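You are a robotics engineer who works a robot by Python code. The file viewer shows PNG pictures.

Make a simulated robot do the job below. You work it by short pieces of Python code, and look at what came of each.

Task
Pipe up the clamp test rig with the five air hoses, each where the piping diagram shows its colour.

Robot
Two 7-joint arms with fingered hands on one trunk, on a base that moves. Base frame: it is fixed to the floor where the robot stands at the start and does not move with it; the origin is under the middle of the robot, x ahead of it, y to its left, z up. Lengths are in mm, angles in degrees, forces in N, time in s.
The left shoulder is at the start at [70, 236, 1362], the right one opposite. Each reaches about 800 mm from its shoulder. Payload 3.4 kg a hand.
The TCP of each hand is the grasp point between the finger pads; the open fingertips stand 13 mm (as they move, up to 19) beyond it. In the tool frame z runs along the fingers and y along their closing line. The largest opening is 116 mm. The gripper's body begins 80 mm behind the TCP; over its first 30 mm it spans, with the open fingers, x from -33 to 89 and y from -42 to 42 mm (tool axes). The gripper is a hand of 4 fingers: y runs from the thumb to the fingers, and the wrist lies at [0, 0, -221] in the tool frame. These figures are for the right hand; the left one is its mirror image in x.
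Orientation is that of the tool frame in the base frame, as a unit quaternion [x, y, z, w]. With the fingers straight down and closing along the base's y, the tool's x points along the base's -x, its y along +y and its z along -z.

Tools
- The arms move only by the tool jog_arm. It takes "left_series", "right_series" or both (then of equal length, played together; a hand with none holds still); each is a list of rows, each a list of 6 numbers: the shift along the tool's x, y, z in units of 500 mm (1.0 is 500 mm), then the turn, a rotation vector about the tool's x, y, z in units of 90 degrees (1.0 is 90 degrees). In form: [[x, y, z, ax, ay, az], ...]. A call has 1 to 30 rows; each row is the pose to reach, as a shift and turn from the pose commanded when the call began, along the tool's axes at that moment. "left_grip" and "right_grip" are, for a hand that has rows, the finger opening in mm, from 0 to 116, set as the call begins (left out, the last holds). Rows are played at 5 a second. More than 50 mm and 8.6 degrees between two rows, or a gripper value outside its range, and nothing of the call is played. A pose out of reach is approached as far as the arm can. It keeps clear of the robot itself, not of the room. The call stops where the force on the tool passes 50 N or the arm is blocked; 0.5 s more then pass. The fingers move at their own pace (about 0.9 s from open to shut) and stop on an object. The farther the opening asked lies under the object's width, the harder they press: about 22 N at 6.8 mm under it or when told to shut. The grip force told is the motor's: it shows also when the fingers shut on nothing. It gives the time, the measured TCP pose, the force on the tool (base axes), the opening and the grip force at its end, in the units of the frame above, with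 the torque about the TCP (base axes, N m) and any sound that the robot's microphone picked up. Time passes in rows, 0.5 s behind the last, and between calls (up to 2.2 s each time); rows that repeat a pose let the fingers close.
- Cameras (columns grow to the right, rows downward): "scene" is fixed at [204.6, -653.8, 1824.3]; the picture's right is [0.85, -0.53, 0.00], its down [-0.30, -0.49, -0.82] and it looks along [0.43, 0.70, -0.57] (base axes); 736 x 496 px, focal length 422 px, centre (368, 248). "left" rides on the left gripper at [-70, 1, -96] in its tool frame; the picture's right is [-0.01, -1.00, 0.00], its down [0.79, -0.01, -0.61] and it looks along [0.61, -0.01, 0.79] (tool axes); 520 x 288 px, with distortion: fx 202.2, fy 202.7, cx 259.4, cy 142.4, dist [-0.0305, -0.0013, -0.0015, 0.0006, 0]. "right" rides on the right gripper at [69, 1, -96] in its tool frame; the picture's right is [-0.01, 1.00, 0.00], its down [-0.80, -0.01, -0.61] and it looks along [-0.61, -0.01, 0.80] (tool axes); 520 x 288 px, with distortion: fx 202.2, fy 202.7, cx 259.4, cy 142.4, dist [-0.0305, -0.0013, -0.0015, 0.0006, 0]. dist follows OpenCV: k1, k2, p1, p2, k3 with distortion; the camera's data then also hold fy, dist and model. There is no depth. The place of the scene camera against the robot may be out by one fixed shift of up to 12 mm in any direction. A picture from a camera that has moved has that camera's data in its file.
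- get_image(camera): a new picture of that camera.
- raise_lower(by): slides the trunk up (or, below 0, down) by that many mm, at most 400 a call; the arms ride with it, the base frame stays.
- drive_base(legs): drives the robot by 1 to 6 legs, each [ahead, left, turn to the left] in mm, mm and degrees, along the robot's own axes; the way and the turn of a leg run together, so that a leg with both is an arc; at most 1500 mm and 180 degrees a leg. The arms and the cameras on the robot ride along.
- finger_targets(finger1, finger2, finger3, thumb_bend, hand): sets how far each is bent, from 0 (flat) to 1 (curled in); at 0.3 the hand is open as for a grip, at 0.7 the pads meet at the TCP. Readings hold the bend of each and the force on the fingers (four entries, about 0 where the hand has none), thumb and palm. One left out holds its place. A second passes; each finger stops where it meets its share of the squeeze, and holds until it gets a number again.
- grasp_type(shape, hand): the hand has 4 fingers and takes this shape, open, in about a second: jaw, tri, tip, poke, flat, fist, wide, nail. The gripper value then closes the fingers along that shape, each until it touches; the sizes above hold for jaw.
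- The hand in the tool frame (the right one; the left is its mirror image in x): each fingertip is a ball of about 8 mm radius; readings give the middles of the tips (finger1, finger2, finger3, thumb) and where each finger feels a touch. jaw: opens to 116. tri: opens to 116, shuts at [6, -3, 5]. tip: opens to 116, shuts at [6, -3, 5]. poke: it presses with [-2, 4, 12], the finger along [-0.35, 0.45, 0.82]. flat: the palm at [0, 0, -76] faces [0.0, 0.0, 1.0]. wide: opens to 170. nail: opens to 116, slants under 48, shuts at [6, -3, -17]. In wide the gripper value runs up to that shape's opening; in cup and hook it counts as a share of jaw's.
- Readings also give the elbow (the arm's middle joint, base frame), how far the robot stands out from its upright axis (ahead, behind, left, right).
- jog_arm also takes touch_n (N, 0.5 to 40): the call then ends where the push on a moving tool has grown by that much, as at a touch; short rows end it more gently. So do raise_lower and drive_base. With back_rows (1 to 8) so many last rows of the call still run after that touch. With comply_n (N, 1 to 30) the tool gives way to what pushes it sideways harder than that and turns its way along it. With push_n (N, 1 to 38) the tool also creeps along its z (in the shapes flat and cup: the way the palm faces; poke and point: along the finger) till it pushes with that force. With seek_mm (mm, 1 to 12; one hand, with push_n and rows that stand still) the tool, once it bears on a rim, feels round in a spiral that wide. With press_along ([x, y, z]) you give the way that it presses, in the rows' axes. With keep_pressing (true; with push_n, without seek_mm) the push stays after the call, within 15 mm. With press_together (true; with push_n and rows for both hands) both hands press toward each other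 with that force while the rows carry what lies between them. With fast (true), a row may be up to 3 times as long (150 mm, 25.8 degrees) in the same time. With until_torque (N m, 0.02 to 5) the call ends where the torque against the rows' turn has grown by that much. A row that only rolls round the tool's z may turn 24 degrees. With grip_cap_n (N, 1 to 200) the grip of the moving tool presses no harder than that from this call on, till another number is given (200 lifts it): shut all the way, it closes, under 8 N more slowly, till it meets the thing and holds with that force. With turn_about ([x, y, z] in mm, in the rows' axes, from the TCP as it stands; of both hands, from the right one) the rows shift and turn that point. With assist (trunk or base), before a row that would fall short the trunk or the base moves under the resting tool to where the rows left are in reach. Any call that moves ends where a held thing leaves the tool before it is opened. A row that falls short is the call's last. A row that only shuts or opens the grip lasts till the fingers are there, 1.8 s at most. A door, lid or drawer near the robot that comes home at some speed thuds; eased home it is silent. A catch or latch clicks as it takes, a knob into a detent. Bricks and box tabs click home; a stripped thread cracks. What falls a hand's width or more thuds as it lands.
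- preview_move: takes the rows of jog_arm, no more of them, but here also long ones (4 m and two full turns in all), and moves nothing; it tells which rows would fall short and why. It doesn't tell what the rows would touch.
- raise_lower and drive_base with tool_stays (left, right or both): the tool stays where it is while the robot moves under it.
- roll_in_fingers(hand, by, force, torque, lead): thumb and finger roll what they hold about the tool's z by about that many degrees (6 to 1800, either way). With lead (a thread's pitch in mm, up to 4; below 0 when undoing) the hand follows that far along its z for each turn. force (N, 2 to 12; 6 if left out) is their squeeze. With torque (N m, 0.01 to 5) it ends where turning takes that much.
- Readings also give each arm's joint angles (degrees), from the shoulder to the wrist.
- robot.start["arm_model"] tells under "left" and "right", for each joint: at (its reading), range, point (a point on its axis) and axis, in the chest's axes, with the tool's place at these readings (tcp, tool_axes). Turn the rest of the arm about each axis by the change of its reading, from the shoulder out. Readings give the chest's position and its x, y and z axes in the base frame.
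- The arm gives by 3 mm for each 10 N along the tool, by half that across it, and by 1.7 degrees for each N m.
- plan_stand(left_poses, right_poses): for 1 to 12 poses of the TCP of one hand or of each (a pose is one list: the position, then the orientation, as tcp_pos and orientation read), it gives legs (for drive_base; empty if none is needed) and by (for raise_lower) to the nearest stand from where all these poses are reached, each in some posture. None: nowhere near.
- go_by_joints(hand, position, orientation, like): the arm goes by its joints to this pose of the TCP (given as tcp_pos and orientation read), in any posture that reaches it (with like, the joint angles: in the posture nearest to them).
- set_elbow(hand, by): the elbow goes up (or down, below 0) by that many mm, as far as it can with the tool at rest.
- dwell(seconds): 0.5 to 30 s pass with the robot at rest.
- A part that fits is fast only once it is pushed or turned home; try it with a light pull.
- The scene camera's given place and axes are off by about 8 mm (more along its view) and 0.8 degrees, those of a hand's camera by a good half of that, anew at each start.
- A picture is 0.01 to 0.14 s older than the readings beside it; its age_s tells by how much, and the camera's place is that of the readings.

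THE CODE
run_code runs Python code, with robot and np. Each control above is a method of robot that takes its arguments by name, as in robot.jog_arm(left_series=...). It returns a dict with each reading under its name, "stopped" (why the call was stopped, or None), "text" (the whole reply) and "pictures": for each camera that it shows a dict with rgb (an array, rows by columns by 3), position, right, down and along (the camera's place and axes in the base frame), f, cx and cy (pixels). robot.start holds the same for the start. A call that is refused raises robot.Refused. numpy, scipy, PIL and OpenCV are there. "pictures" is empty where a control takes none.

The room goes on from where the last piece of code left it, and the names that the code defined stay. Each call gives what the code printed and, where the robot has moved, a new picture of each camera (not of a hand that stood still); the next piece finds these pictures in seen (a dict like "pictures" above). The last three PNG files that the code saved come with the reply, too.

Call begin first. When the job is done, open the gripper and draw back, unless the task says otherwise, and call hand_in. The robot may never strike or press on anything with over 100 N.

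Request:
begin()

```text
The code runs in /workdir/runs/start0.
clock: 0.0
left_tcp_pos: [324.5, 254.3, 1526.9]
left_orientation: [0.0, 1.0, -0.001, 0.001]
left_wrist_force: [1.0, -0.9, 0.7]
left_torque: [-0.01, 0.01, 0.02]
left_width: 116.0
left_gripper_force: 0.0
left_shape: jaw
left_bend: [0.3, 0.3, 0.3, 0.3]
left_finger forces: [0.1, 0.0, 0.0, 0.0, 0.1, 0.1]
left_fingertips: [[-19.1, 66.3, 4.8], [19.2, 66.8, 5.4], [18.9, -65.9, 4.9], [-19.2, -66.1, 4.8]]
left_joint angles: [1.3, 145.2, 38.1, 85.9, -28.8, 115.2, -59.1]
left_elbow: [86.2, 378.2, 1598.9]
right_tcp_pos: [341.8, -66.0, 1528.6]
right_orientation: [0.001, 1.0, 0.001, -0.001]
right_wrist_force: [-0.2, 0.6, 1.0]
right_torque: [-0.01, 0.0, -0.02]
right_width: 115.7
right_gripper_force: 0.1
right_shape: jaw
right_bend: [0.3, 0.3, 0.3, 0.3]
right_finger forces: [0.1, 0.0, 0.0, 0.0, 0.0, 0.0]
right_fingertips: [[19.3, 65.5, 4.9], [-18.8, 66.2, 5.2], [-19.0, -66.2, 5.1], [18.6, -66.1, 5.1]]
right_joint angles: [153.6, 17.1, -102.9, 71.1, 147.2, -115.2, -29.5]
right_elbow: [195.1, -291.2, 1600.2]
trunk travel left (down, up): [-868.0, 72.0]
robot x, y, heading: [2.1, -1.4, 0.2]
stands out: [419.0, 263.0, 456.0, 361.0]
chest position: [1.9, 0.5, 1361.4]
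chest axes: [[1.0, 0.0, -0.0017], [0.0, 1.0, -0.0006], [0.0017, 0.0006, 1.0]]
at 0 s; pictures: scene, right, left
```

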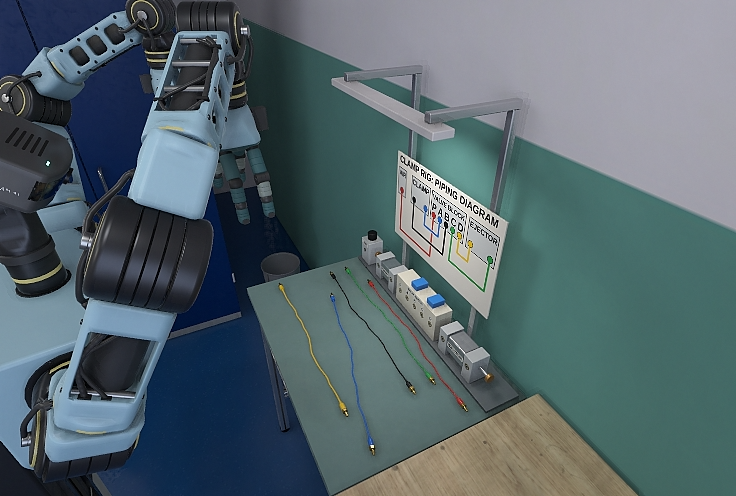

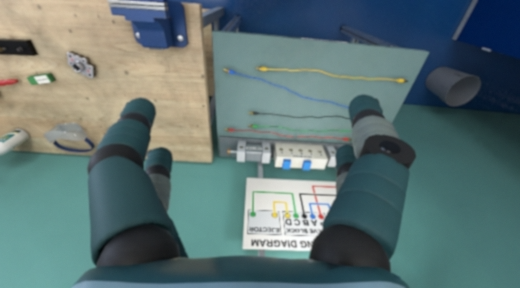

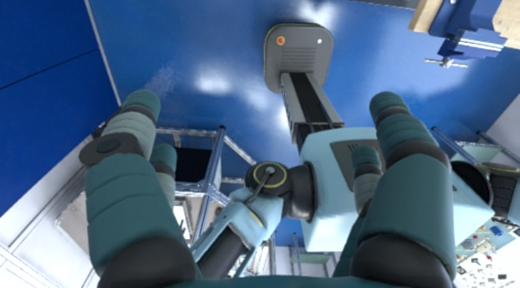

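```python
import json, cv2
from PIL import Image
print(robot.start.keys())
for k,v in robot.start['pictures'].items():
    print(k, {a:(b if a!='rgb' else b.shape) for a,b in v.items()})
print(json.dumps(robot.start['arm_model'], default=str))
print([m for m in dir(robot) if not m.startswith('_')])
def crop(p, box, s=4, name='c.png'):
    im = p['rgb'] if isinstance(p,dict) else p
    x0,y0,x1,y1=box
    c=cv2.resize(np.ascontiguousarray(im[y0:y1,x0:x1]),None,fx=s,fy=s,interpolation=cv2.INTER_CUBIC)
    Image.fromarray(c).save(name)
P=robot.start['pictures']
crop(P['scene'],(380,140,520,330),5,'a.png')
crop(P['scene'],(260,220,530,470),4,'b.png')
crop(P['right'],(200,20,440,260),4,'c.png')
```

```text
dict_keys(['stopped', 'text', 'clock', 'left_tcp_pos', 'left_orientation', 'left_wrist_force', 'left_torque', 'left_width', 'left_gripper_force', 'left_shape', 'left_bend', 'left_finger forces', 'left_fingertips', 'left_joint angles', 'left_elbow', 'right_tcp_pos', 'right_orientation', 'right_wrist_force', 'right_torque', 'right_width', 'right_gripper_force', 'right_shape', 'right_bend', 'right_finger forces', 'right_fingertips', 'right_joint angles', 'right_elbow', 'trunk travel left (down, up)', 'robot x, y, heading', 'stands out', 'chest position', 'chest axes', 'pictures', 'arm_model'])
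scene {'position': array([ 204.6, -653.8, 1824.3]), 'right': array([ 0.851 , -0.5252,  0.    ]), 'down': array([-0.3011, -0.4879, -0.8193]), 'along': array([ 0.4303,  0.6972, -0.5733]), 'f': 422.4, 'cx': 368.0, 'cy': 248.0, 'age_s': 0.027, 'rgb': (496, 736, 3)}
right {'position': array([ 272.9,  -65.7, 1624.8]), 'right': array([0.0108, 0.9999, 0.0018]), 'down': array([ 0.7965, -0.0097,  0.6046]), 'along': array([ 0.6046, -0.0051, -0.7966]), 'f': 202.2, 'cx': 259.4, 'cy': 142.4, 'fy': 202.7, 'dist': array([-0.0305, -0.0013, -0.0015,  0.0006,  0.    ]), 'model': 'radial', 'age_s': 0.037, 'rgb': (288, 520, 3)}
left {'position': array([ 392.3,  256.3, 1622.6]), 'right': array([ 0.0108, -1.    ,  0.0014]), 'down': array([-0.7948, -0.0076,  0.6068]), 'along': array([-0.6068, -0.0077, -0.7948]), 'f': 202.2, 'cx': 259.4, 'cy': 142.4, 'fy': 202.7, 'dist': array([-0.0305, -0.0013, -0.0015,  0.0006,  0.    ]), 'model': 'radial', 'age_s': 0.026, 'rgb': (288, 520, 3)}
{"left": {"at": [1.26, 145.18, 38.06, 85.9, -28.83, 115.21, -59.11], "range": [[-66.0, 170.0], [-23.0, 147.0], [-147.0, 147.0], [2.0, 144.0], [-164.0, 164.0], [-115.0, 115.0], [-172.0, 172.0]], "point": [[67.7, 168.4, 0.3], [67.7, 235.3, 0.3], [66.1, 282.1, 67.7], [84.7, 376.8, 235.5], [157.9, 349.0, 299.8], [317.9, 253.2, 388.1], [318.1, 253.2, 333.1]], "axis": [[0.0, -1.0, -0.0006], [0.9997, 0.0, 0.0236], [0.0194, -0.5705, -0.8211], [0.6269, 0.6467, -0.4345], [-0.7755, 0.4643, -0.4279], [0.513, 0.8584, 0.0015], [-0.0027, -0.0002, 1.0]], "slides": [false, false, false, false, false, false, false], "tcp": [318.5, 253.3, 166.7], "tool_axes": [[-1.0, -0.0005, -0.0027], [-0.0005, 1.0, 0.0002], [0.0027, 0.0002, -1.0]]}, "right": {"at": [153.64, 17.14, -102.91, 71.11, 147.16, -115.16, -29.52], "range": [[-66.0, 170.0], [-23.0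, 147.0], [-147.0, 147.0], [2.0, 144.0], [-164.0, 164.0], [-115.0, 115.0], [-172.0, 172.0]], "point": [[67.7, -170.0, 0.1], [67.7, -236.9, 0.1], [102.4, -261.2, 70.4], [192.7, -291.0, 239.0], [244.5, -231.3, 302.3], [336.7, -69.2, 390.7], [336.8, -69.0, 335.7]], "axis": [[0.0, -1.0, -0.0006], [0.8968, 0.0003, -0.4424], [0.4228, -0.2953, 0.8568], [-0.845, 0.2132, 0.4904], [0.4467, 0.7856, 0.4281], [0.8694, -0.4941, -0.0005], [0.0013, 0.0032, -1.0]], "slides": [false, false, false, false, false, false, false], "tcp": [337.0, -68.5, 169.2], "tool_axes": [[-1.0, 0.0017, -0.0013], [0.0017, 1.0, 0.0032], [0.0013, 0.0032, -1.0]]}}
['Refused', 'start']
at 0 s; pictures: a.png, b.png, c.png
```

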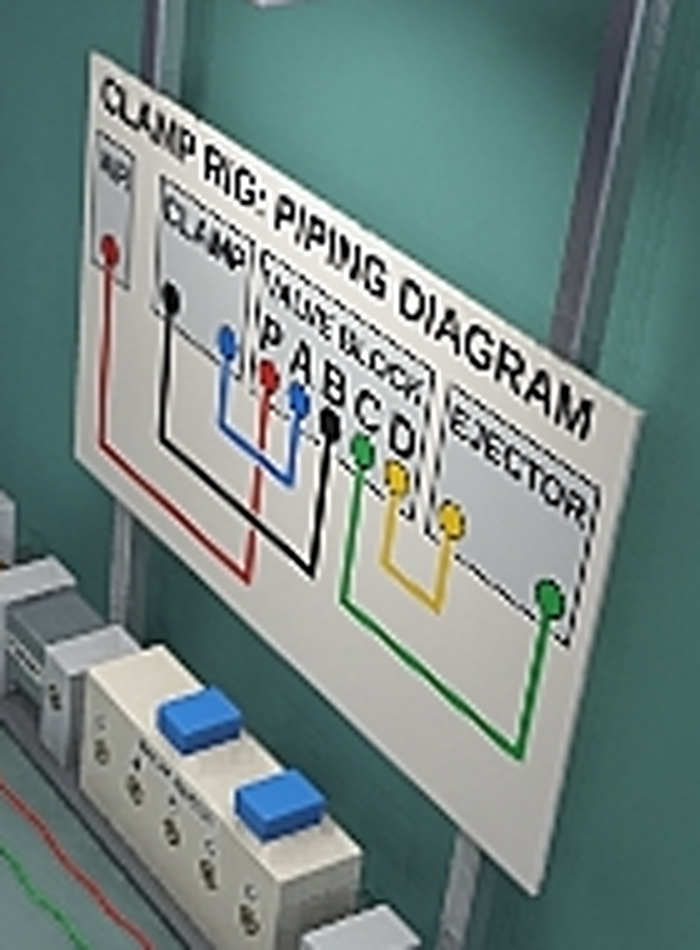

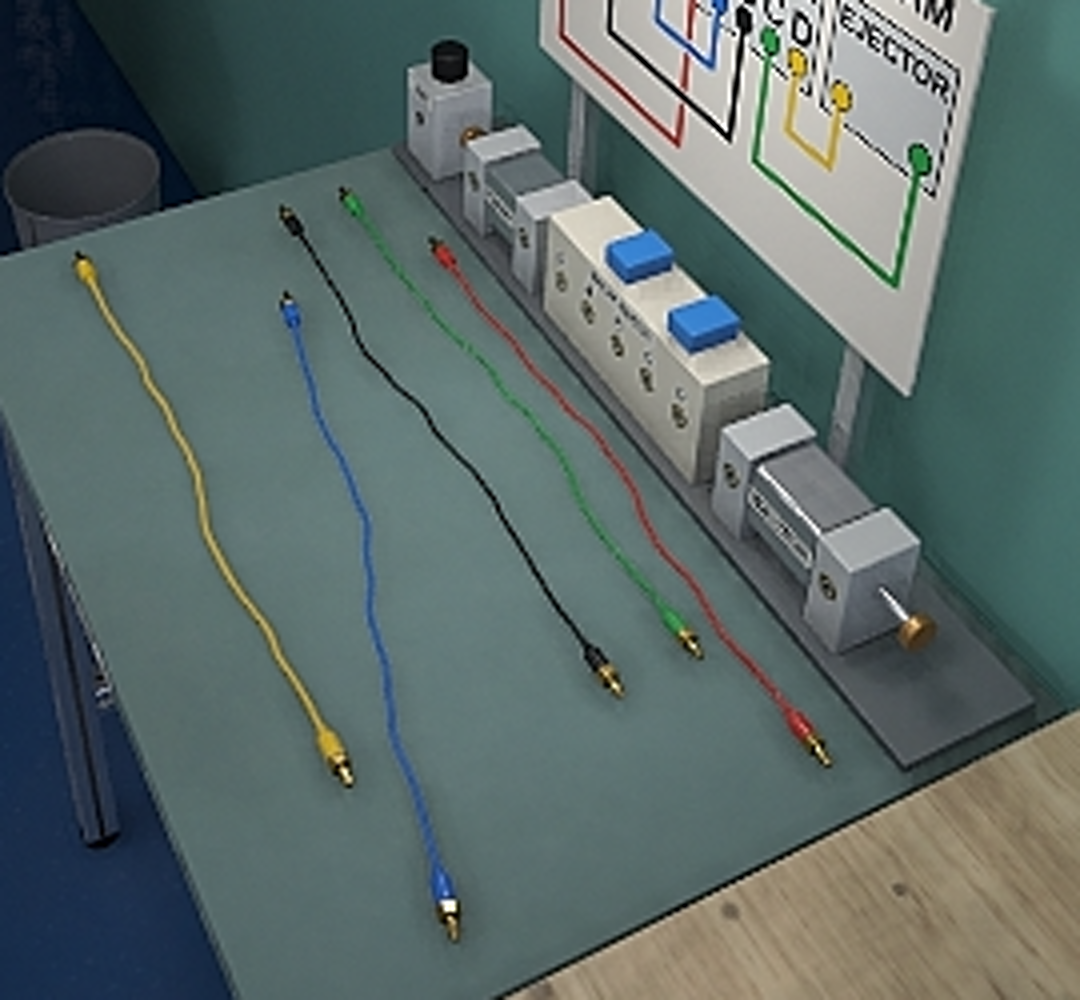

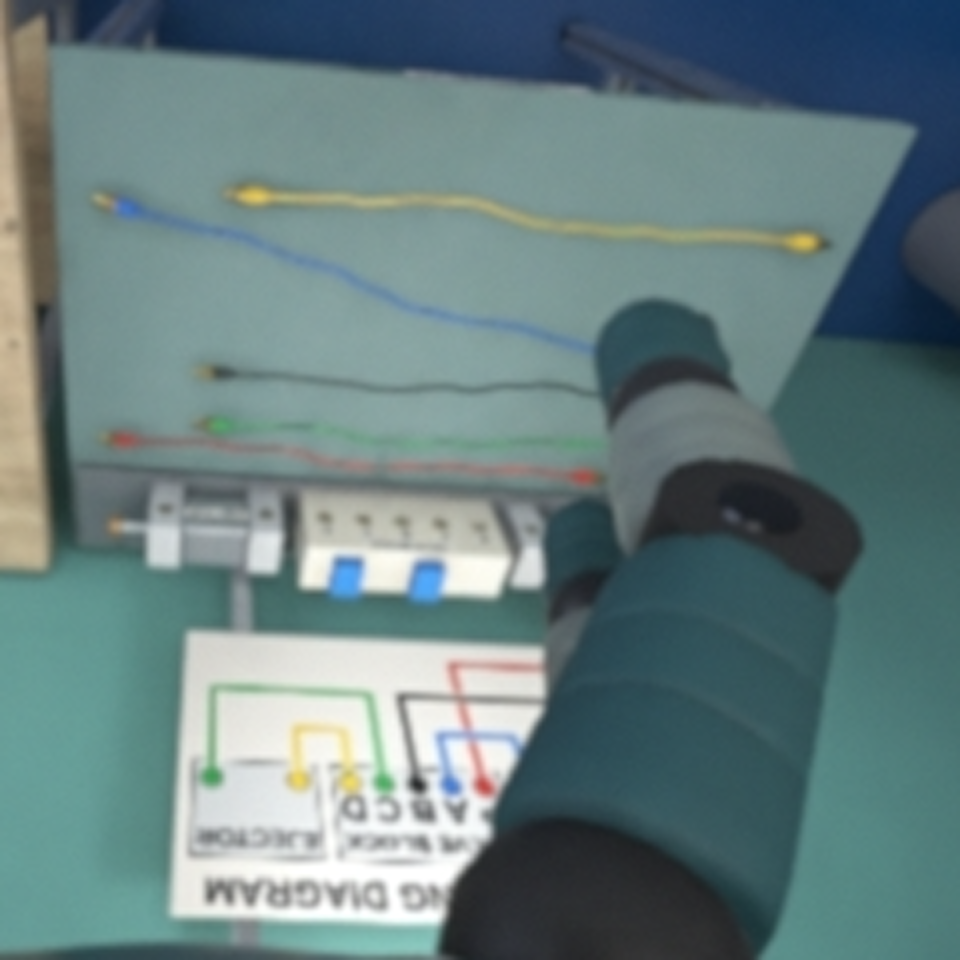

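```python
from scipy.spatial.transform import Rotation as Rot
np.set_printoptions(precision=1, suppress=True, linewidth=160)
def ray(p,uv):
    u,v=uv
    if 'dist' in p:
        K=np.array([[p['f'],0,p['cx']],[0,p['fy'],p['cy']],[0,0,1]])
        x,y=cv2.undistortPoints(np.array([[[u,v]]],float),K,np.array(p['dist'])).ravel()
    else:
        x,y=(u-p['cx'])/p['f'],(v-p['cy'])/p['f']
    d=np.array(p['along'])+x*np.array(p['right'])+y*np.array(p['down'])
    return np.array(p['position'],float),d/np.linalg.norm(d)
def proj(p,X):
    X=np.atleast_2d(np.array(X,float))-np.array(p['position'])
    c=np.stack([X@p['right'],X@p['down'],X@p['along']],1)
    if 'dist' in p:
        K=np.array([[p['f'],0,p['cx']],[0,p['fy'],p['cy']],[0,0,1]])
        return cv2.projectPoints(c,np.zeros(3),np.zeros(3),K,np.array(p['dist']))[0].reshape(-1,2)
    return np.stack([p['cx']+p['f']*c[:,0]/c[:,2],p['cy']+p['f']*c[:,1]/c[:,2]],1)
def tri(obs):
    A=np.zeros((3,3));b=np.zeros(3);rs=[]
    for p,uv in obs:
        o,d=ray(p,uv);M=np.eye(3)-np.outer(d,d);A+=M;b+=M@o;rs.append((o,M))
    X=np.linalg.solve(A,b)
    return X,np.array([np.linalg.norm(M@(X-o)) for o,M in rs])
def onplane(p,uv,val,ax=2):
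    o,d=ray(p,uv);return o+d*(val-o[ax])/d[ax]
S=lambda x,y:(260+(x+.5)/4-.5,220+(y+.5)/4-.5)
Rr=lambda x,y:(200+(x+.5)/4-.5,20+(y+.5)/4-.5)
for n,a,b in [('yelR',(331,745),(253,195)),('yelL',(86,270),(802,242)),('bluR',(442,887),(126,208)),('blkR',(596,657),(224,372)),('grnR',(672,620),(217,425)),('redR',(798,722),(124,440)),('redL',(444,256),(585,477)),
  ('ejR',(827,586),(165,509)),('ejL',(731,474),(266,513)),('D',(680,414),(325,519)),('C',(647,378),(363,521)),('B',(617,344),(402,523)),('A',(588,311),(441,525)),('P',(561,280),(480,527)),('knob',(917,631),(116,526))]:
    print(n,*tri([(P['scene'],S(*a)),(P['right'],Rr(*b))]))
```

```text
yelR [501.9 -54.1 861.2] [5.7 5.7]
yelL [551.1 484.8 854.4] [6.4 6.4]
bluR [ 512.7 -173.4  859.3] [5.9 5.9]
blkR [690.5 -85.4 856.1] [4.9 4.9]
grnR [748.7 -94.5 867.8] [5.8 5.8]
redR [ 770.7 -199.8  862.8] [5.6 5.6]
redL [831.  335.2 856.9] [7.5 7.5]
ejR [ 828.7 -154.   914.5] [5.9 5.9]
ejL [839.  -41.  912.4] [4.7 4.7]
D [845.4  25.3 914.5] [5.8 5.8]
C [847.1  67.9 916.2] [6.1 6.1]
B [852.1 112.7 914.1] [6.3 6.3]
A [856.7 157.8 912.6] [6.4 6.4]
P [862.9 204.1 909.3] [6.6 6.6]
knob [ 854.7 -211.7  912.4] [5.6 5.6]
at 0 s; pictures: none, as the robot has not moved
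```

```python
sc=P['scene'];rc=P['right'];lc=P['left']
print('table corners',onplane(rc,(213,31),850),onplane(rc,(429,51),850),onplane(sc,(247,287),850))
print('board BR',*tri([(sc,(487,319)),(rc,(246.5,177.5))]))
print('board TR',*tri([(sc,(508,222)),(rc,(242.5,249))]))
print('bench back corner',*tri([(sc,(538,394)),(rc,(212,162))]))
for uv in [(200,5),(135,45),(185,45),(110,5),(222,10)]: print('bench',uv,onplane(rc,uv,900))
for uv in [(265,40),(270,24),(330,26),(335,40),(325,90),(270,90)]: print('base',onplane(lc,uv,150),onplane(lc,uv,0))
for uv in [(425,5),(520,60),(445,63),(470,5)]: print('vise',onplane(lc,uv,900))
for uv in [(332,81),(432,138),(454,131)]:
    print('lamp',[onplane(sc,uv,z) for z in (1300,1400,1450)])
print(onplane(sc,(398,150),910,0),onplane(sc,(395,231),910,0))
crop(lc,(0,0,520,288),2,'a.png');crop(rc,(0,0,520,288),2,'b.png');crop(sc,(0,0,736,496),2,'c.png')
```

```text
table corners [ 382.7 -224.2  850. ] [450.  555.5 850. ] [442.9 551.2 850. ]
board BR [ 905.1 -127.2 1028.3] [5.4 5.4]
board TR [ 903.5 -125.1 1329. ] [4. 4.]
bench back corner [ 941.6 -305.4  889.6] [5.8 5.8]
bench (200, 5) [ 304.8 -243.3  900. ]
bench (135, 45) [ 411.1 -482.   900. ]
bench (185, 45) [ 415.3 -313.2  900. ]
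bench (110, 5) [ 296.2 -518.7  900. ]
bench (222, 10) [ 319.  -178.6  900. ]
base [121.7 214.2 150. ] [ 94.1 209.9   0. ]
base [215.7 184.8 150. ] [197.7 177.6   0. ]
base [ 210.6 -201.5  150. ] [ 192.1 -248.2    0. ]
base [ 128.9 -252.6  150. ] [ 102.1 -304.5    0. ]
base [-222.3 -256.5  150. ] [-284.8 -308.7    0. ]
base [-227.5  166.3  150. ] [-290.7  157.1    0. ]
vise [ 368.3 -248.1  900. ]
vise [ 222.1 -691.3  900. ]
vise [ 199.8 -406.3  900. ]
vise [ 375.6 -392.5  900. ]
lamp [array([1207.1, 1311.6, 1300. ]), array([1015.9,  936.8, 1400. ]), array([ 920.3,  749.3, 1450. ])]
lamp [array([1133.4,  430.9, 1300. ]), array([ 956.3,  224. , 1400. ]), array([ 867.7,  120.6, 1450. ])]
lamp [array([1244.5,  444.3, 1300. ]), array([1046.1,  234.8, 1400. ]), array([ 947. ,  130.1, 1450. ])]
[ 910.   319.  1342.1] [ 910.   316.3 1057.1]
at 0 s; pictures: a.png, b.png, c.png
```

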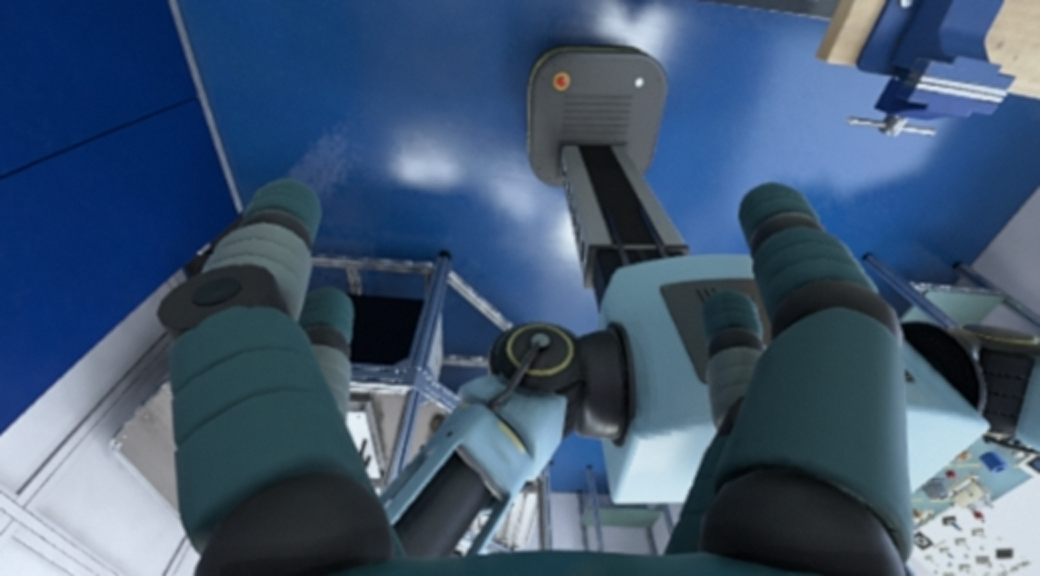

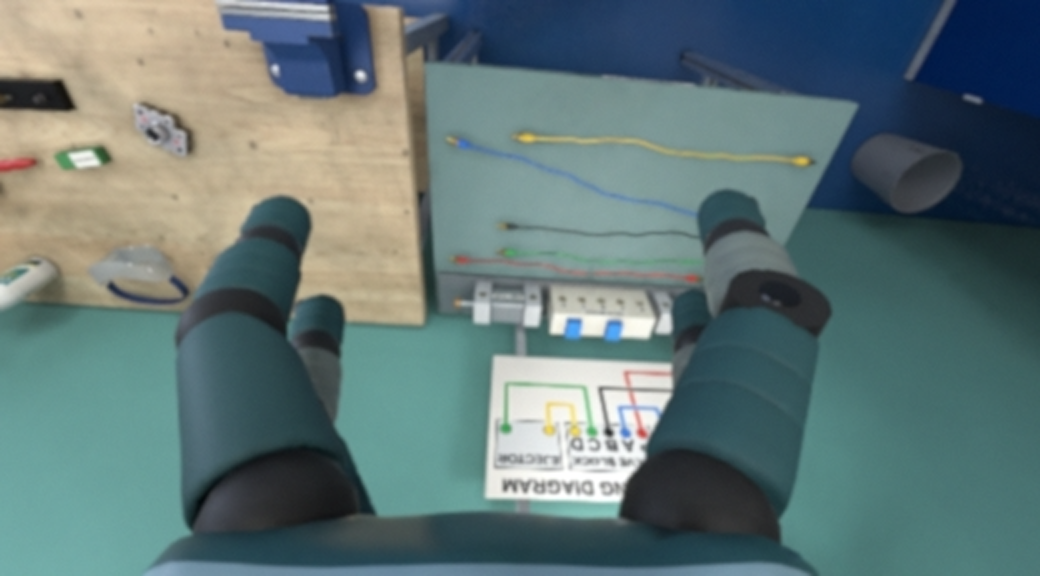

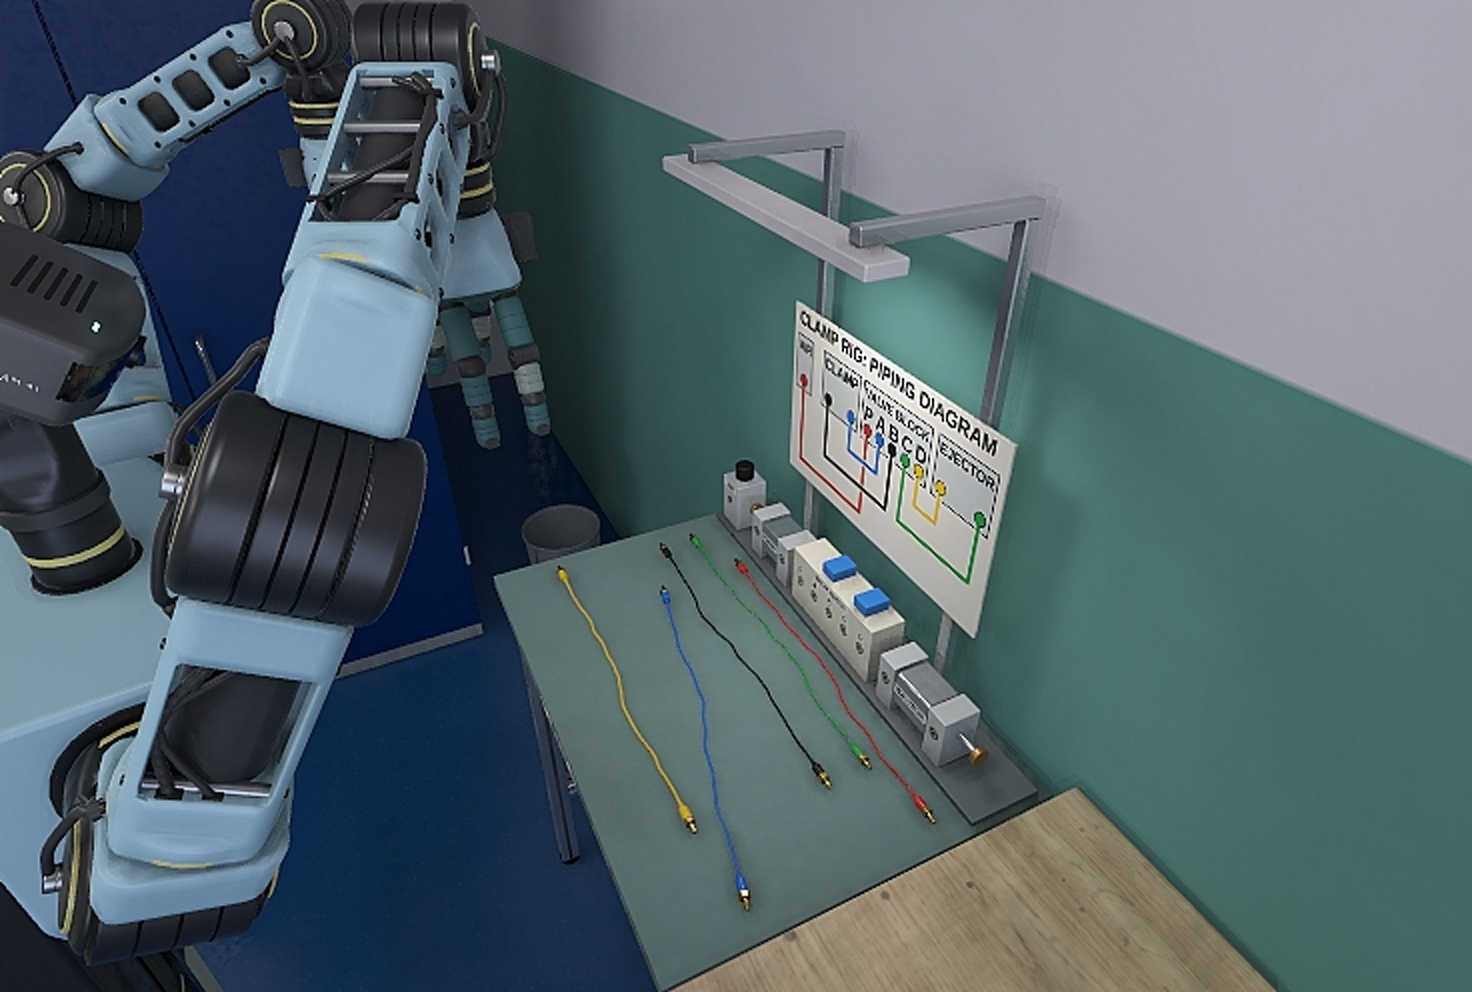

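```python
from scipy.optimize import least_squares
AM=robot.start['arm_model']
st=dict(robot.start)
def upd(r):
    for k,v in r.items():
        if k not in('pictures',): st[k]=v
    return r
def pose(h): return np.array(st[h+'_tcp_pos'],float),Rot.from_quat(st[h+'_orientation']).as_matrix()
def fk(h,q,pts=False):
    m=AM[h];R=np.eye(3);t=np.zeros(3);ps=[]
    for i in range(7):
        a=np.array(m['axis'][i]);a=a/np.linalg.norm(a);p=np.array(m['point'][i])
        ps.append(R@p+t)
        Ri=Rot.from_rotvec(a*np.radians(q[i]-m['at'][i])).as_matrix()
        t=t+R@(p-Ri@p);R=R@Ri
    C=np.array(st['chest axes']).T;c=np.array(st['chest position'])
    pos=C@(R@np.array(m['tcp'])+t)+c;Rm=C@R@np.array(m['tool_axes']).T
    if pts: return pos,Rm,np.array([C@p+c for p in ps])
    return pos,Rm
def ik(h,pos,Rm,q0,w=0.02):
    lo,hi=np.array(AM[h]['range']).T
    q0=np.clip(np.array(q0,float),lo+3,hi-3)
    def f(q):
        p,R=fk(h,q);return np.r_[p-pos,Rot.from_matrix(R@Rm.T).as_rotvec()*300,w*(q-q0)]
    s=least_squares(f,q0,bounds=(lo+2,hi-2));return s.x,np.linalg.norm(s.fun[:6])
def show(h):
    p,R=pose(h)
    print(h,'p',p,'z',np.round(R[:,2],3).tolist(),'x',np.round(R[:,0],3).tolist(),'F',st[h+'_wrist_force'],'w',st[h+'_width'],'gf',st[h+'_gripper_force'],'q',np.round(st[h+'_joint angles']).tolist(),'elb',np.round(st[h+'_elbow']).tolist(),'stop',st['stopped'])
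for h in('left','right'): print(fk(h,st[h+'_joint angles'])[0],pose(h)[0])
r=upd(robot.drive_base(legs=[[0,170,0],[130,0,-5]]));print(r['text'])
```

```text
[ 320.5  253.6 1527.7] [ 324.5  254.3 1526.9]
[ 339.   -67.7 1529.8] [ 341.8  -66.  1528.6]
clock: 3.5
left_tcp_pos: [471.3, 392.6, 1528.0]
left_orientation: [0.042, 0.999, -0.001, 0.0]
left_wrist_force: [-0.2, -0.1, 0.2]
left_torque: [-0.01, -0.01, -0.03]
left_width: 116.0
left_gripper_force: 0.1
left_shape: jaw
left_bend: [0.3, 0.3, 0.3, 0.3]
left_finger forces: [0.0, 0.0, 0.0, 0.0, 0.0, 0.1]
left_fingertips: [[-19.1, 66.3, 4.8], [19.2, 66.8, 5.4], [18.9, -65.9, 4.9], [-19.2, -66.1, 4.8]]
left_joint angles: [1.3, 145.1, 38.0, 85.9, -28.8, 115.3, -59.1]
left_elbow: [249.7, 532.3, 1597.5]
right_tcp_pos: [462.0, 69.9, 1530.1]
right_orientation: [0.042, 0.999, 0.001, -0.001]
right_wrist_force: [-0.1, 0.3, 0.0]
right_torque: [0.03, 0.0, 0.0]
right_width: 115.7
right_gripper_force: 0.1
right_shape: jaw
right_bend: [0.3, 0.3, 0.3, 0.3]
right_finger forces: [0.0, 0.0, 0.0, 0.0, 0.1, 0.0]
right_fingertips: [[19.3, 65.5, 4.9], [-18.8, 66.2, 5.2], [-19.0, -66.2, 5.1], [18.6, -66.1, 5.1]]
right_joint angles: [153.6, 17.2, -102.9, 71.1, 147.2, -115.2, -29.5]
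right_elbow: [298.6, -142.2, 1600.3]
trunk travel left (down, up): [-868.0, 72.0]
robot x, y, heading: [127.8, 163.6, -5.0]
stands out: [417.0, 263.0, 456.0, 360.0]
chest position: [130.7, 166.2, 1361.0]
chest axes: [[0.9964, -0.0843, -0.0003], [0.0843, 0.9964, -0.0009], [0.0004, 0.0009, 1.0]]
at 3 s; pictures: scene, right, left
```

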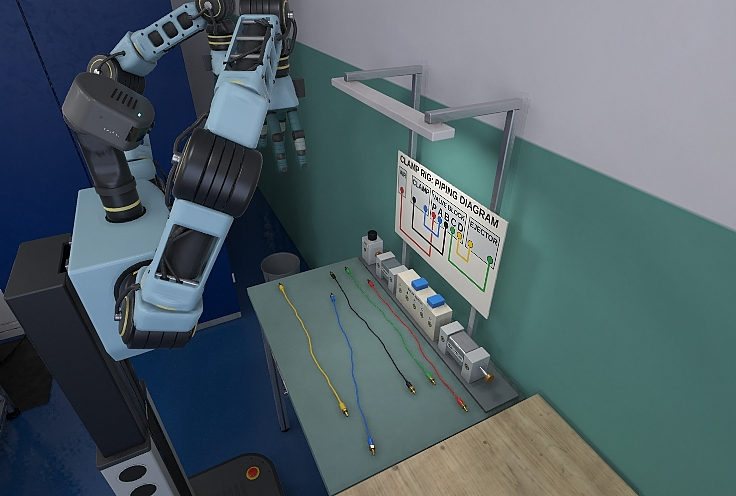

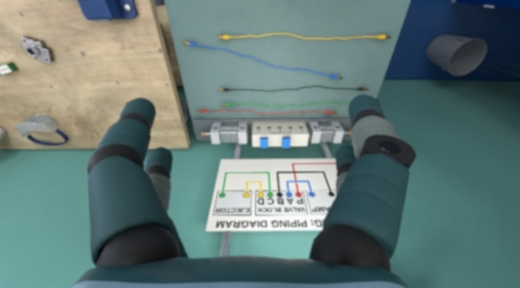

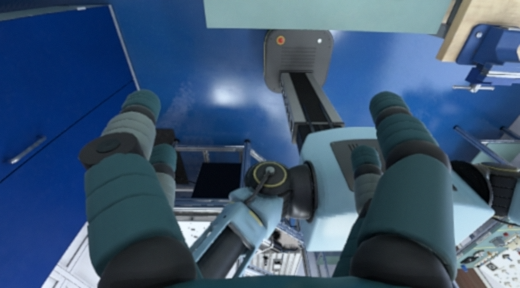

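```python
Z=np.array([0,0,1.])
def dvec(yaw): return np.array([np.cos(np.radians(yaw)),np.sin(np.radians(yaw)),0])
def ori(h,yaw,t,front=False):
    d=dvec(yaw);t=np.radians(t)
    z=d*np.sin(t)-Z*np.cos(t);c=-d*np.cos(t)-Z*np.sin(t)
    if front:c=-c
    x=c if h=='right' else -c
    return np.stack([x,np.cross(z,x),z],1)
rng=np.random.default_rng(0)
def sols(h,pos,Rm,n=14):
    lo,hi=np.array(AM[h]['range']).T;out=[]
    for i in range(n):
        q,e=ik(h,np.array(pos,float),Rm,rng.uniform(lo,hi)*0.7,w=0.002)
        if e<1: out.append((np.min(np.minimum(q-lo,hi-q)),q,fk(h,q,True)[2][3]))
    out.sort(key=lambda a:-a[0]);return out
for h,pos,yaw in [('right',(600,50,1050),-5),('left',(620,330,1050),-5),('right',(700,-90,860),-95),('right',(760,400,860),85),('left',(760,400,860),85),('left',(700,-90,860),-95)]:
    print(h,pos,yaw)
    for m,q,e in sols(h,pos,ori(h,yaw,15))[:4]: print('  ',round(m),q,e)
```

```text
right (600, 50, 1050) -5
   25 [ 61.5  30.5 -75.6 104.4  52.2 -89.8 -20.6] [ 390.8 -208.8 1248.7]
   22 [ 56.6  29.2 -70.1 104.4  48.6 -92.9 -23.2] [ 384.1 -203.2 1231.1]
   12 [  39.9   20.5  -51.   104.4 -147.1  103.3  144.7] [ 354.8 -166.  1170.8]
   10 [  37.3   18.4  -47.9  104.4 -150.4  104.9  142. ] [ 348.8 -156.4 1161.3]
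left (620, 330, 1050) -5
   30 [ 60.9  55.1 -74.7 114.   58.9 -80.4 -32. ] [ 395.4  589.2 1280.8]
   11 [  23.1   31.8  -27.3  114.    33.  -103.8  -54.2] [ 346.4  517.6 1151.1]
   10 [  21.4   28.8  -24.6  114.  -149.9  105.4  123.1] [ 341.9  506.4 1142.3]
   6 [  18.1   21.3  -18.7  114.    22.5 -108.6  -63.8] [ 331.7  476.5 1124.3]
right (700, -90, 860) -95
right (760, 400, 860) 85
left (760, 400, 860) 85
left (700, -90, 860) -95
at 3 s; pictures: none, as the robot has not moved
```

```python
def quat(R): return Rot.from_matrix(R).as_quat().tolist()
for h,pos in [('right',(530,-30,1200)),('left',(550,340,1200))]:
    Rm=ori(h,-5,25)
    q,e=ik(h,np.array(pos,float),Rm,[70,40,-80,110,60,-85,-25]);print(q,e)
    try:
        r=upd(robot.go_by_joints(hand=h,position=list(pos),orientation=quat(Rm),like=q.tolist()));show(h)
    except robot.Refused as ex: print(ex)
```

```text
[ 78.2  56.  -69.5 136.8  68.6 -96.8 -13.9] 0.004479184412317962
right p [ 529.2  -30.  1199.8] z [0.423, -0.036, -0.906] x [-0.902, 0.078, -0.424] F [0.8, 0.2, -0.1] w 115.7 gf 0.1 q [76.0, 55.0, -67.0, 138.0, 68.0, -98.0, -14.0] elb [334.0, -302.0, 1330.0] stop None
[ 77.7  70.4 -68.  141.8  72.1 -90.9 -21.3] 0.0065753107259230005
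left p [ 549.8  339.6 1199.9] z [0.423, -0.032, -0.906] x [0.902, -0.079, 0.424] F [0.5, 0.3, 0.0] w 116.1 gf 0.0 q [74.0, 70.0, -65.0, 142.0, 71.0, -92.0, -21.0] elb [355.0, 627.0, 1344.0] stop None
at 12 s; pictures: scene, right, left
```

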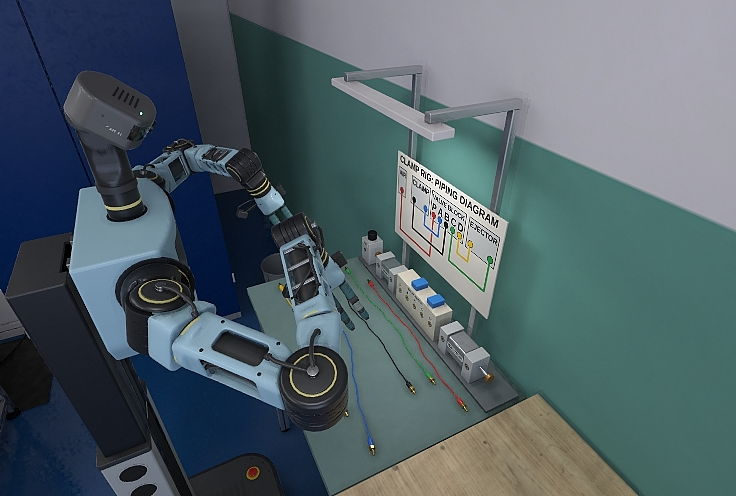

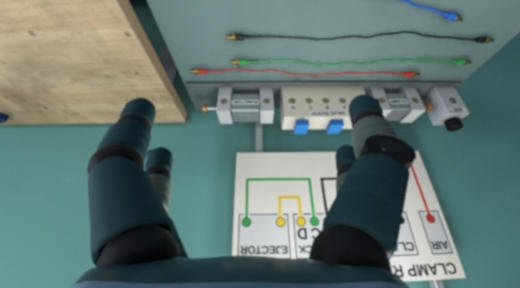

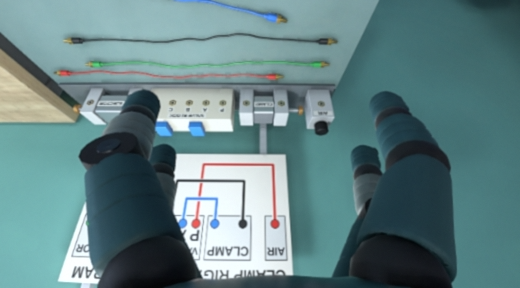

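```python
r=upd(robot.drive_base(legs=[[130,0,0]]));print(r['stopped'],st['robot x, y, heading'])
r=upd(robot.raise_lower(by=-90));print(r['stopped'],st['chest position'])
r=upd(robot.grasp_type(shape='tri',hand='right'));print(st['right_fingertips'],st['right_bend'])
r=upd(robot.grasp_type(shape='tip',hand='left'));print(st['left_fingertips'],st['left_bend'])
r=upd(robot.jog_arm(left_series=[[0]*6]*5,right_series=[[0]*6]*5,left_grip=14,right_grip=14));print(r['text'])
```

```text
None [258.6, 154.9, -4.7]
None [259.8, 153.6, 1275.4]
[[19.3, 65.5, 4.9], [-18.8, 66.2, 5.2], [-19.0, -66.2, 5.1], [18.6, -66.1, 5.1]] [0.3, 0.3, 0.3, 0.3]
[[-19.1, 66.3, 4.8], [19.2, 66.8, 5.4], [18.9, -65.9, 4.9], [-19.2, -66.1, 4.8]] [0.3, 0.3, 0.3, 0.3]
clock: 20.7
left_tcp_pos: [677.8, 329.6, 1109.9]
left_orientation: [0.975, -0.042, 0.217, 0.007]
left_wrist_force: [-0.2, -0.1, -0.6]
left_mean force: [-0.08, -0.05, -0.01]
left_torque: [-0.04, 0.0, 0.01]
left_width: 13.4
left_gripper_force: 0.0
left_shape: tip
left_bend: [0.66, 0.66, 0.65, 0.65]
left_finger forces: [0.0, 0.0, 0.1, 0.1, 0.0, 0.1]
left_fingertips: [[-18.9, 13.9, 5.3], [19.2, 14.6, 5.6], [18.9, -15.2, 4.8], [-19.4, -15.0, 4.7]]
left_joint angles: [72.9, 69.7, -63.9, 142.2, 70.5, -92.3, -21.2]
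left_elbow: [482.7, 618.3, 1253.3]
right_tcp_pos: [658.9, -40.7, 1110.2]
right_orientation: [0.042, 0.975, -0.009, 0.217]
right_wrist_force: [0.5, 0.0, 0.3]
right_mean force: [-0.04, 0.01, 0.0]
right_torque: [0.0, 0.01, -0.03]
right_width: 13.8
right_gripper_force: 0.1
right_shape: tri
right_bend: [0.65, 0.65, 0.65, 0.65]
right_finger forces: [0.0, 0.0, 0.0, 0.1, 0.0, 0.0]
right_fingertips: [[19.7, 14.1, 4.0], [-18.6, 15.0, 5.2], [-19.0, -15.0, 4.8], [18.9, -15.6, 5.1]]
right_joint angles: [75.2, 55.6, -67.2, 137.8, 66.9, -98.1, -13.8]
right_elbow: [463.3, -312.0, 1242.3]
left joints allow a turn about the tool's z of: [150.0, -200.0]
right joints allow a turn about the tool's z of: [190.0, -160.0]
trunk travel left (down, up): [-781.0, 159.0]
robot x, y, heading: [258.6, 154.8, -4.7]
stands out: [446.0, 263.0, 548.0, 515.0]
chest position: [260.1, 153.6, 1275.4]
chest axes: [[0.9964, -0.0844, -0.0021], [0.0844, 0.9964, -0.0002], [0.0021, 0.0, 1.0]]
at 21 s; pictures: scene, right, left
```

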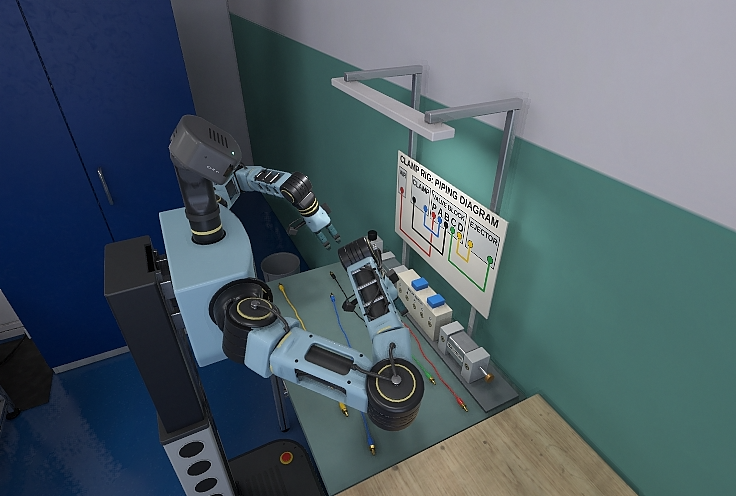

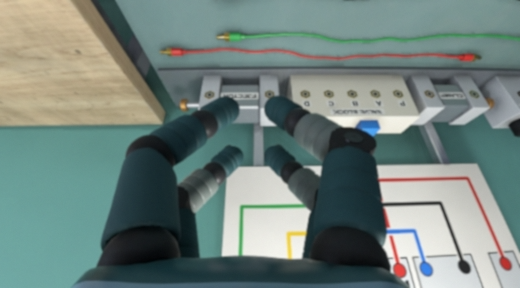

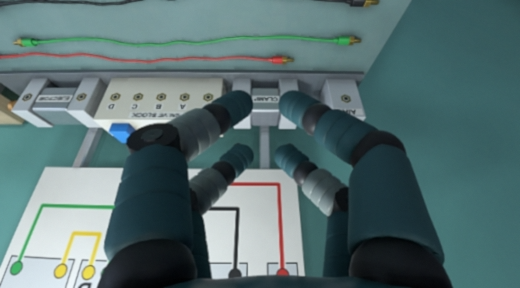

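```python
LOG=[]
def snap(h,tag=''):
    p=robot.get_image(camera=h)['pictures'][h]
    if h!='scene':
        p['tcp']=pose(h)
    p['h']=h;p['tag']=tag;LOG.append(p);return p
def mkrows(h,wps,step=30,dstep=6,hold=1):
    p0,R0=pose(h);rows=[];pa,Ra=p0,R0
    for pb,Rb in wps:
        pb=np.array(pb,float);Rb=Ra if Rb is None else Rb
        rv=Rot.from_matrix(Ra.T@Rb).as_rotvec()
        n=int(max(1,np.ceil(np.linalg.norm(pb-pa)/step),np.ceil(np.degrees(np.linalg.norm(rv))/dstep)))
        for i in range(1,n+1):
            s=i/n;p=pa+(pb-pa)*s;R=Ra@Rot.from_rotvec(rv*s).as_matrix()
            rows.append(np.r_[R0.T@(p-p0)/500,Rot.from_matrix(R0.T@R).as_rotvec()/(np.pi/2)].tolist())
        pa,Ra=pb,Rb
    return rows+[rows[-1]]*hold
def jog(h,rows,grip=None,**kw):
    a={h+'_series':rows}
    if grip is not None:a[h+'_grip']=grip
    r=upd(robot.jog_arm(**a,**kw))
    if r['stopped']: print('STOPPED:',r['stopped'])
    for l in r['text'].split('\n'):
        if any(w in l.lower() for w in('sound','heard','short','click','seek','felt')): print('  >>',l)
    return r
def move(h,pos,R=None,step=30,dstep=6,grip=None,**kw):
    p0,R0=pose(h);R=R0 if R is None else R;pos=np.array(pos,float)
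    rows=mkrows(h,[(pos,R)],step,dstep)
    if len(rows)>30:
        Rm=R0@Rot.from_rotvec(Rot.from_matrix(R0.T@R).as_rotvec()/2).as_matrix()
        r=move(h,(p0+pos)/2,Rm,step,dstep,grip,**kw)
        if r['stopped']: return r
        return move(h,pos,R,step,dstep,grip,**kw)
    return jog(h,rows,grip,**kw)
def rel(h,d,step=10,hold=1,grip=None,**kw):
    p0,R0=pose(h);return jog(h,mkrows(h,[(p0+np.array(d,float),R0)],step,6,hold),grip,**kw)
def up(p,name,box=(0,0,520,288),s=2,rot=True,marks=None):
    x0,y0,x1,y1=box
    c=cv2.resize(np.ascontiguousarray(p['rgb'][y0:y1,x0:x1]),None,fx=s,fy=s,interpolation=cv2.INTER_CUBIC)
    if marks is not None:
        for u,v in marks: cv2.drawMarker(c,(int(round((u-x0+.5)*s-.5)),int(round((v-y0+.5)*s-.5))),(255,0,255),cv2.MARKER_CROSS,9,1)
    if name: Image.fromarray(c).save(name)
    return c
for h in('left','right'): upd(robot.grasp_type(shape='jaw',hand=h))
move('right',(765,-90,960),ori('right',-5,10),grip=70);show('right')
move('left',(805,390,960),ori('left',-5,10),grip=70);show('left')
a=snap('right','sv');b=snap('left','sv');up(a,'a.png',s=3);up(b,'b.png',s=3)
```

```text
right p [764.3 -90.5 960. ] z [0.175, -0.011, -0.984] x [-0.981, 0.083, -0.175] F [0.9, 0.4, 0.1] w 71.0 gf 0.0 q [65.0, 46.0, -75.0, 97.0, 65.0, -82.0, -40.0] elb [487.0, -280.0, 1192.0] stop None
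left p [806.2 389.9 959.1] z [0.171, -0.017, -0.985] x [0.981, -0.085, 0.172] F [-0.5, -0.1, 0.5] w 70.2 gf 0.1 q [63.0, 56.0, -72.0, 96.0, 68.0, -79.0, -51.0] elb [529.0, 578.0, 1203.0] stop None
at 27 s; pictures: scene, right, left, a.png, b.png
```

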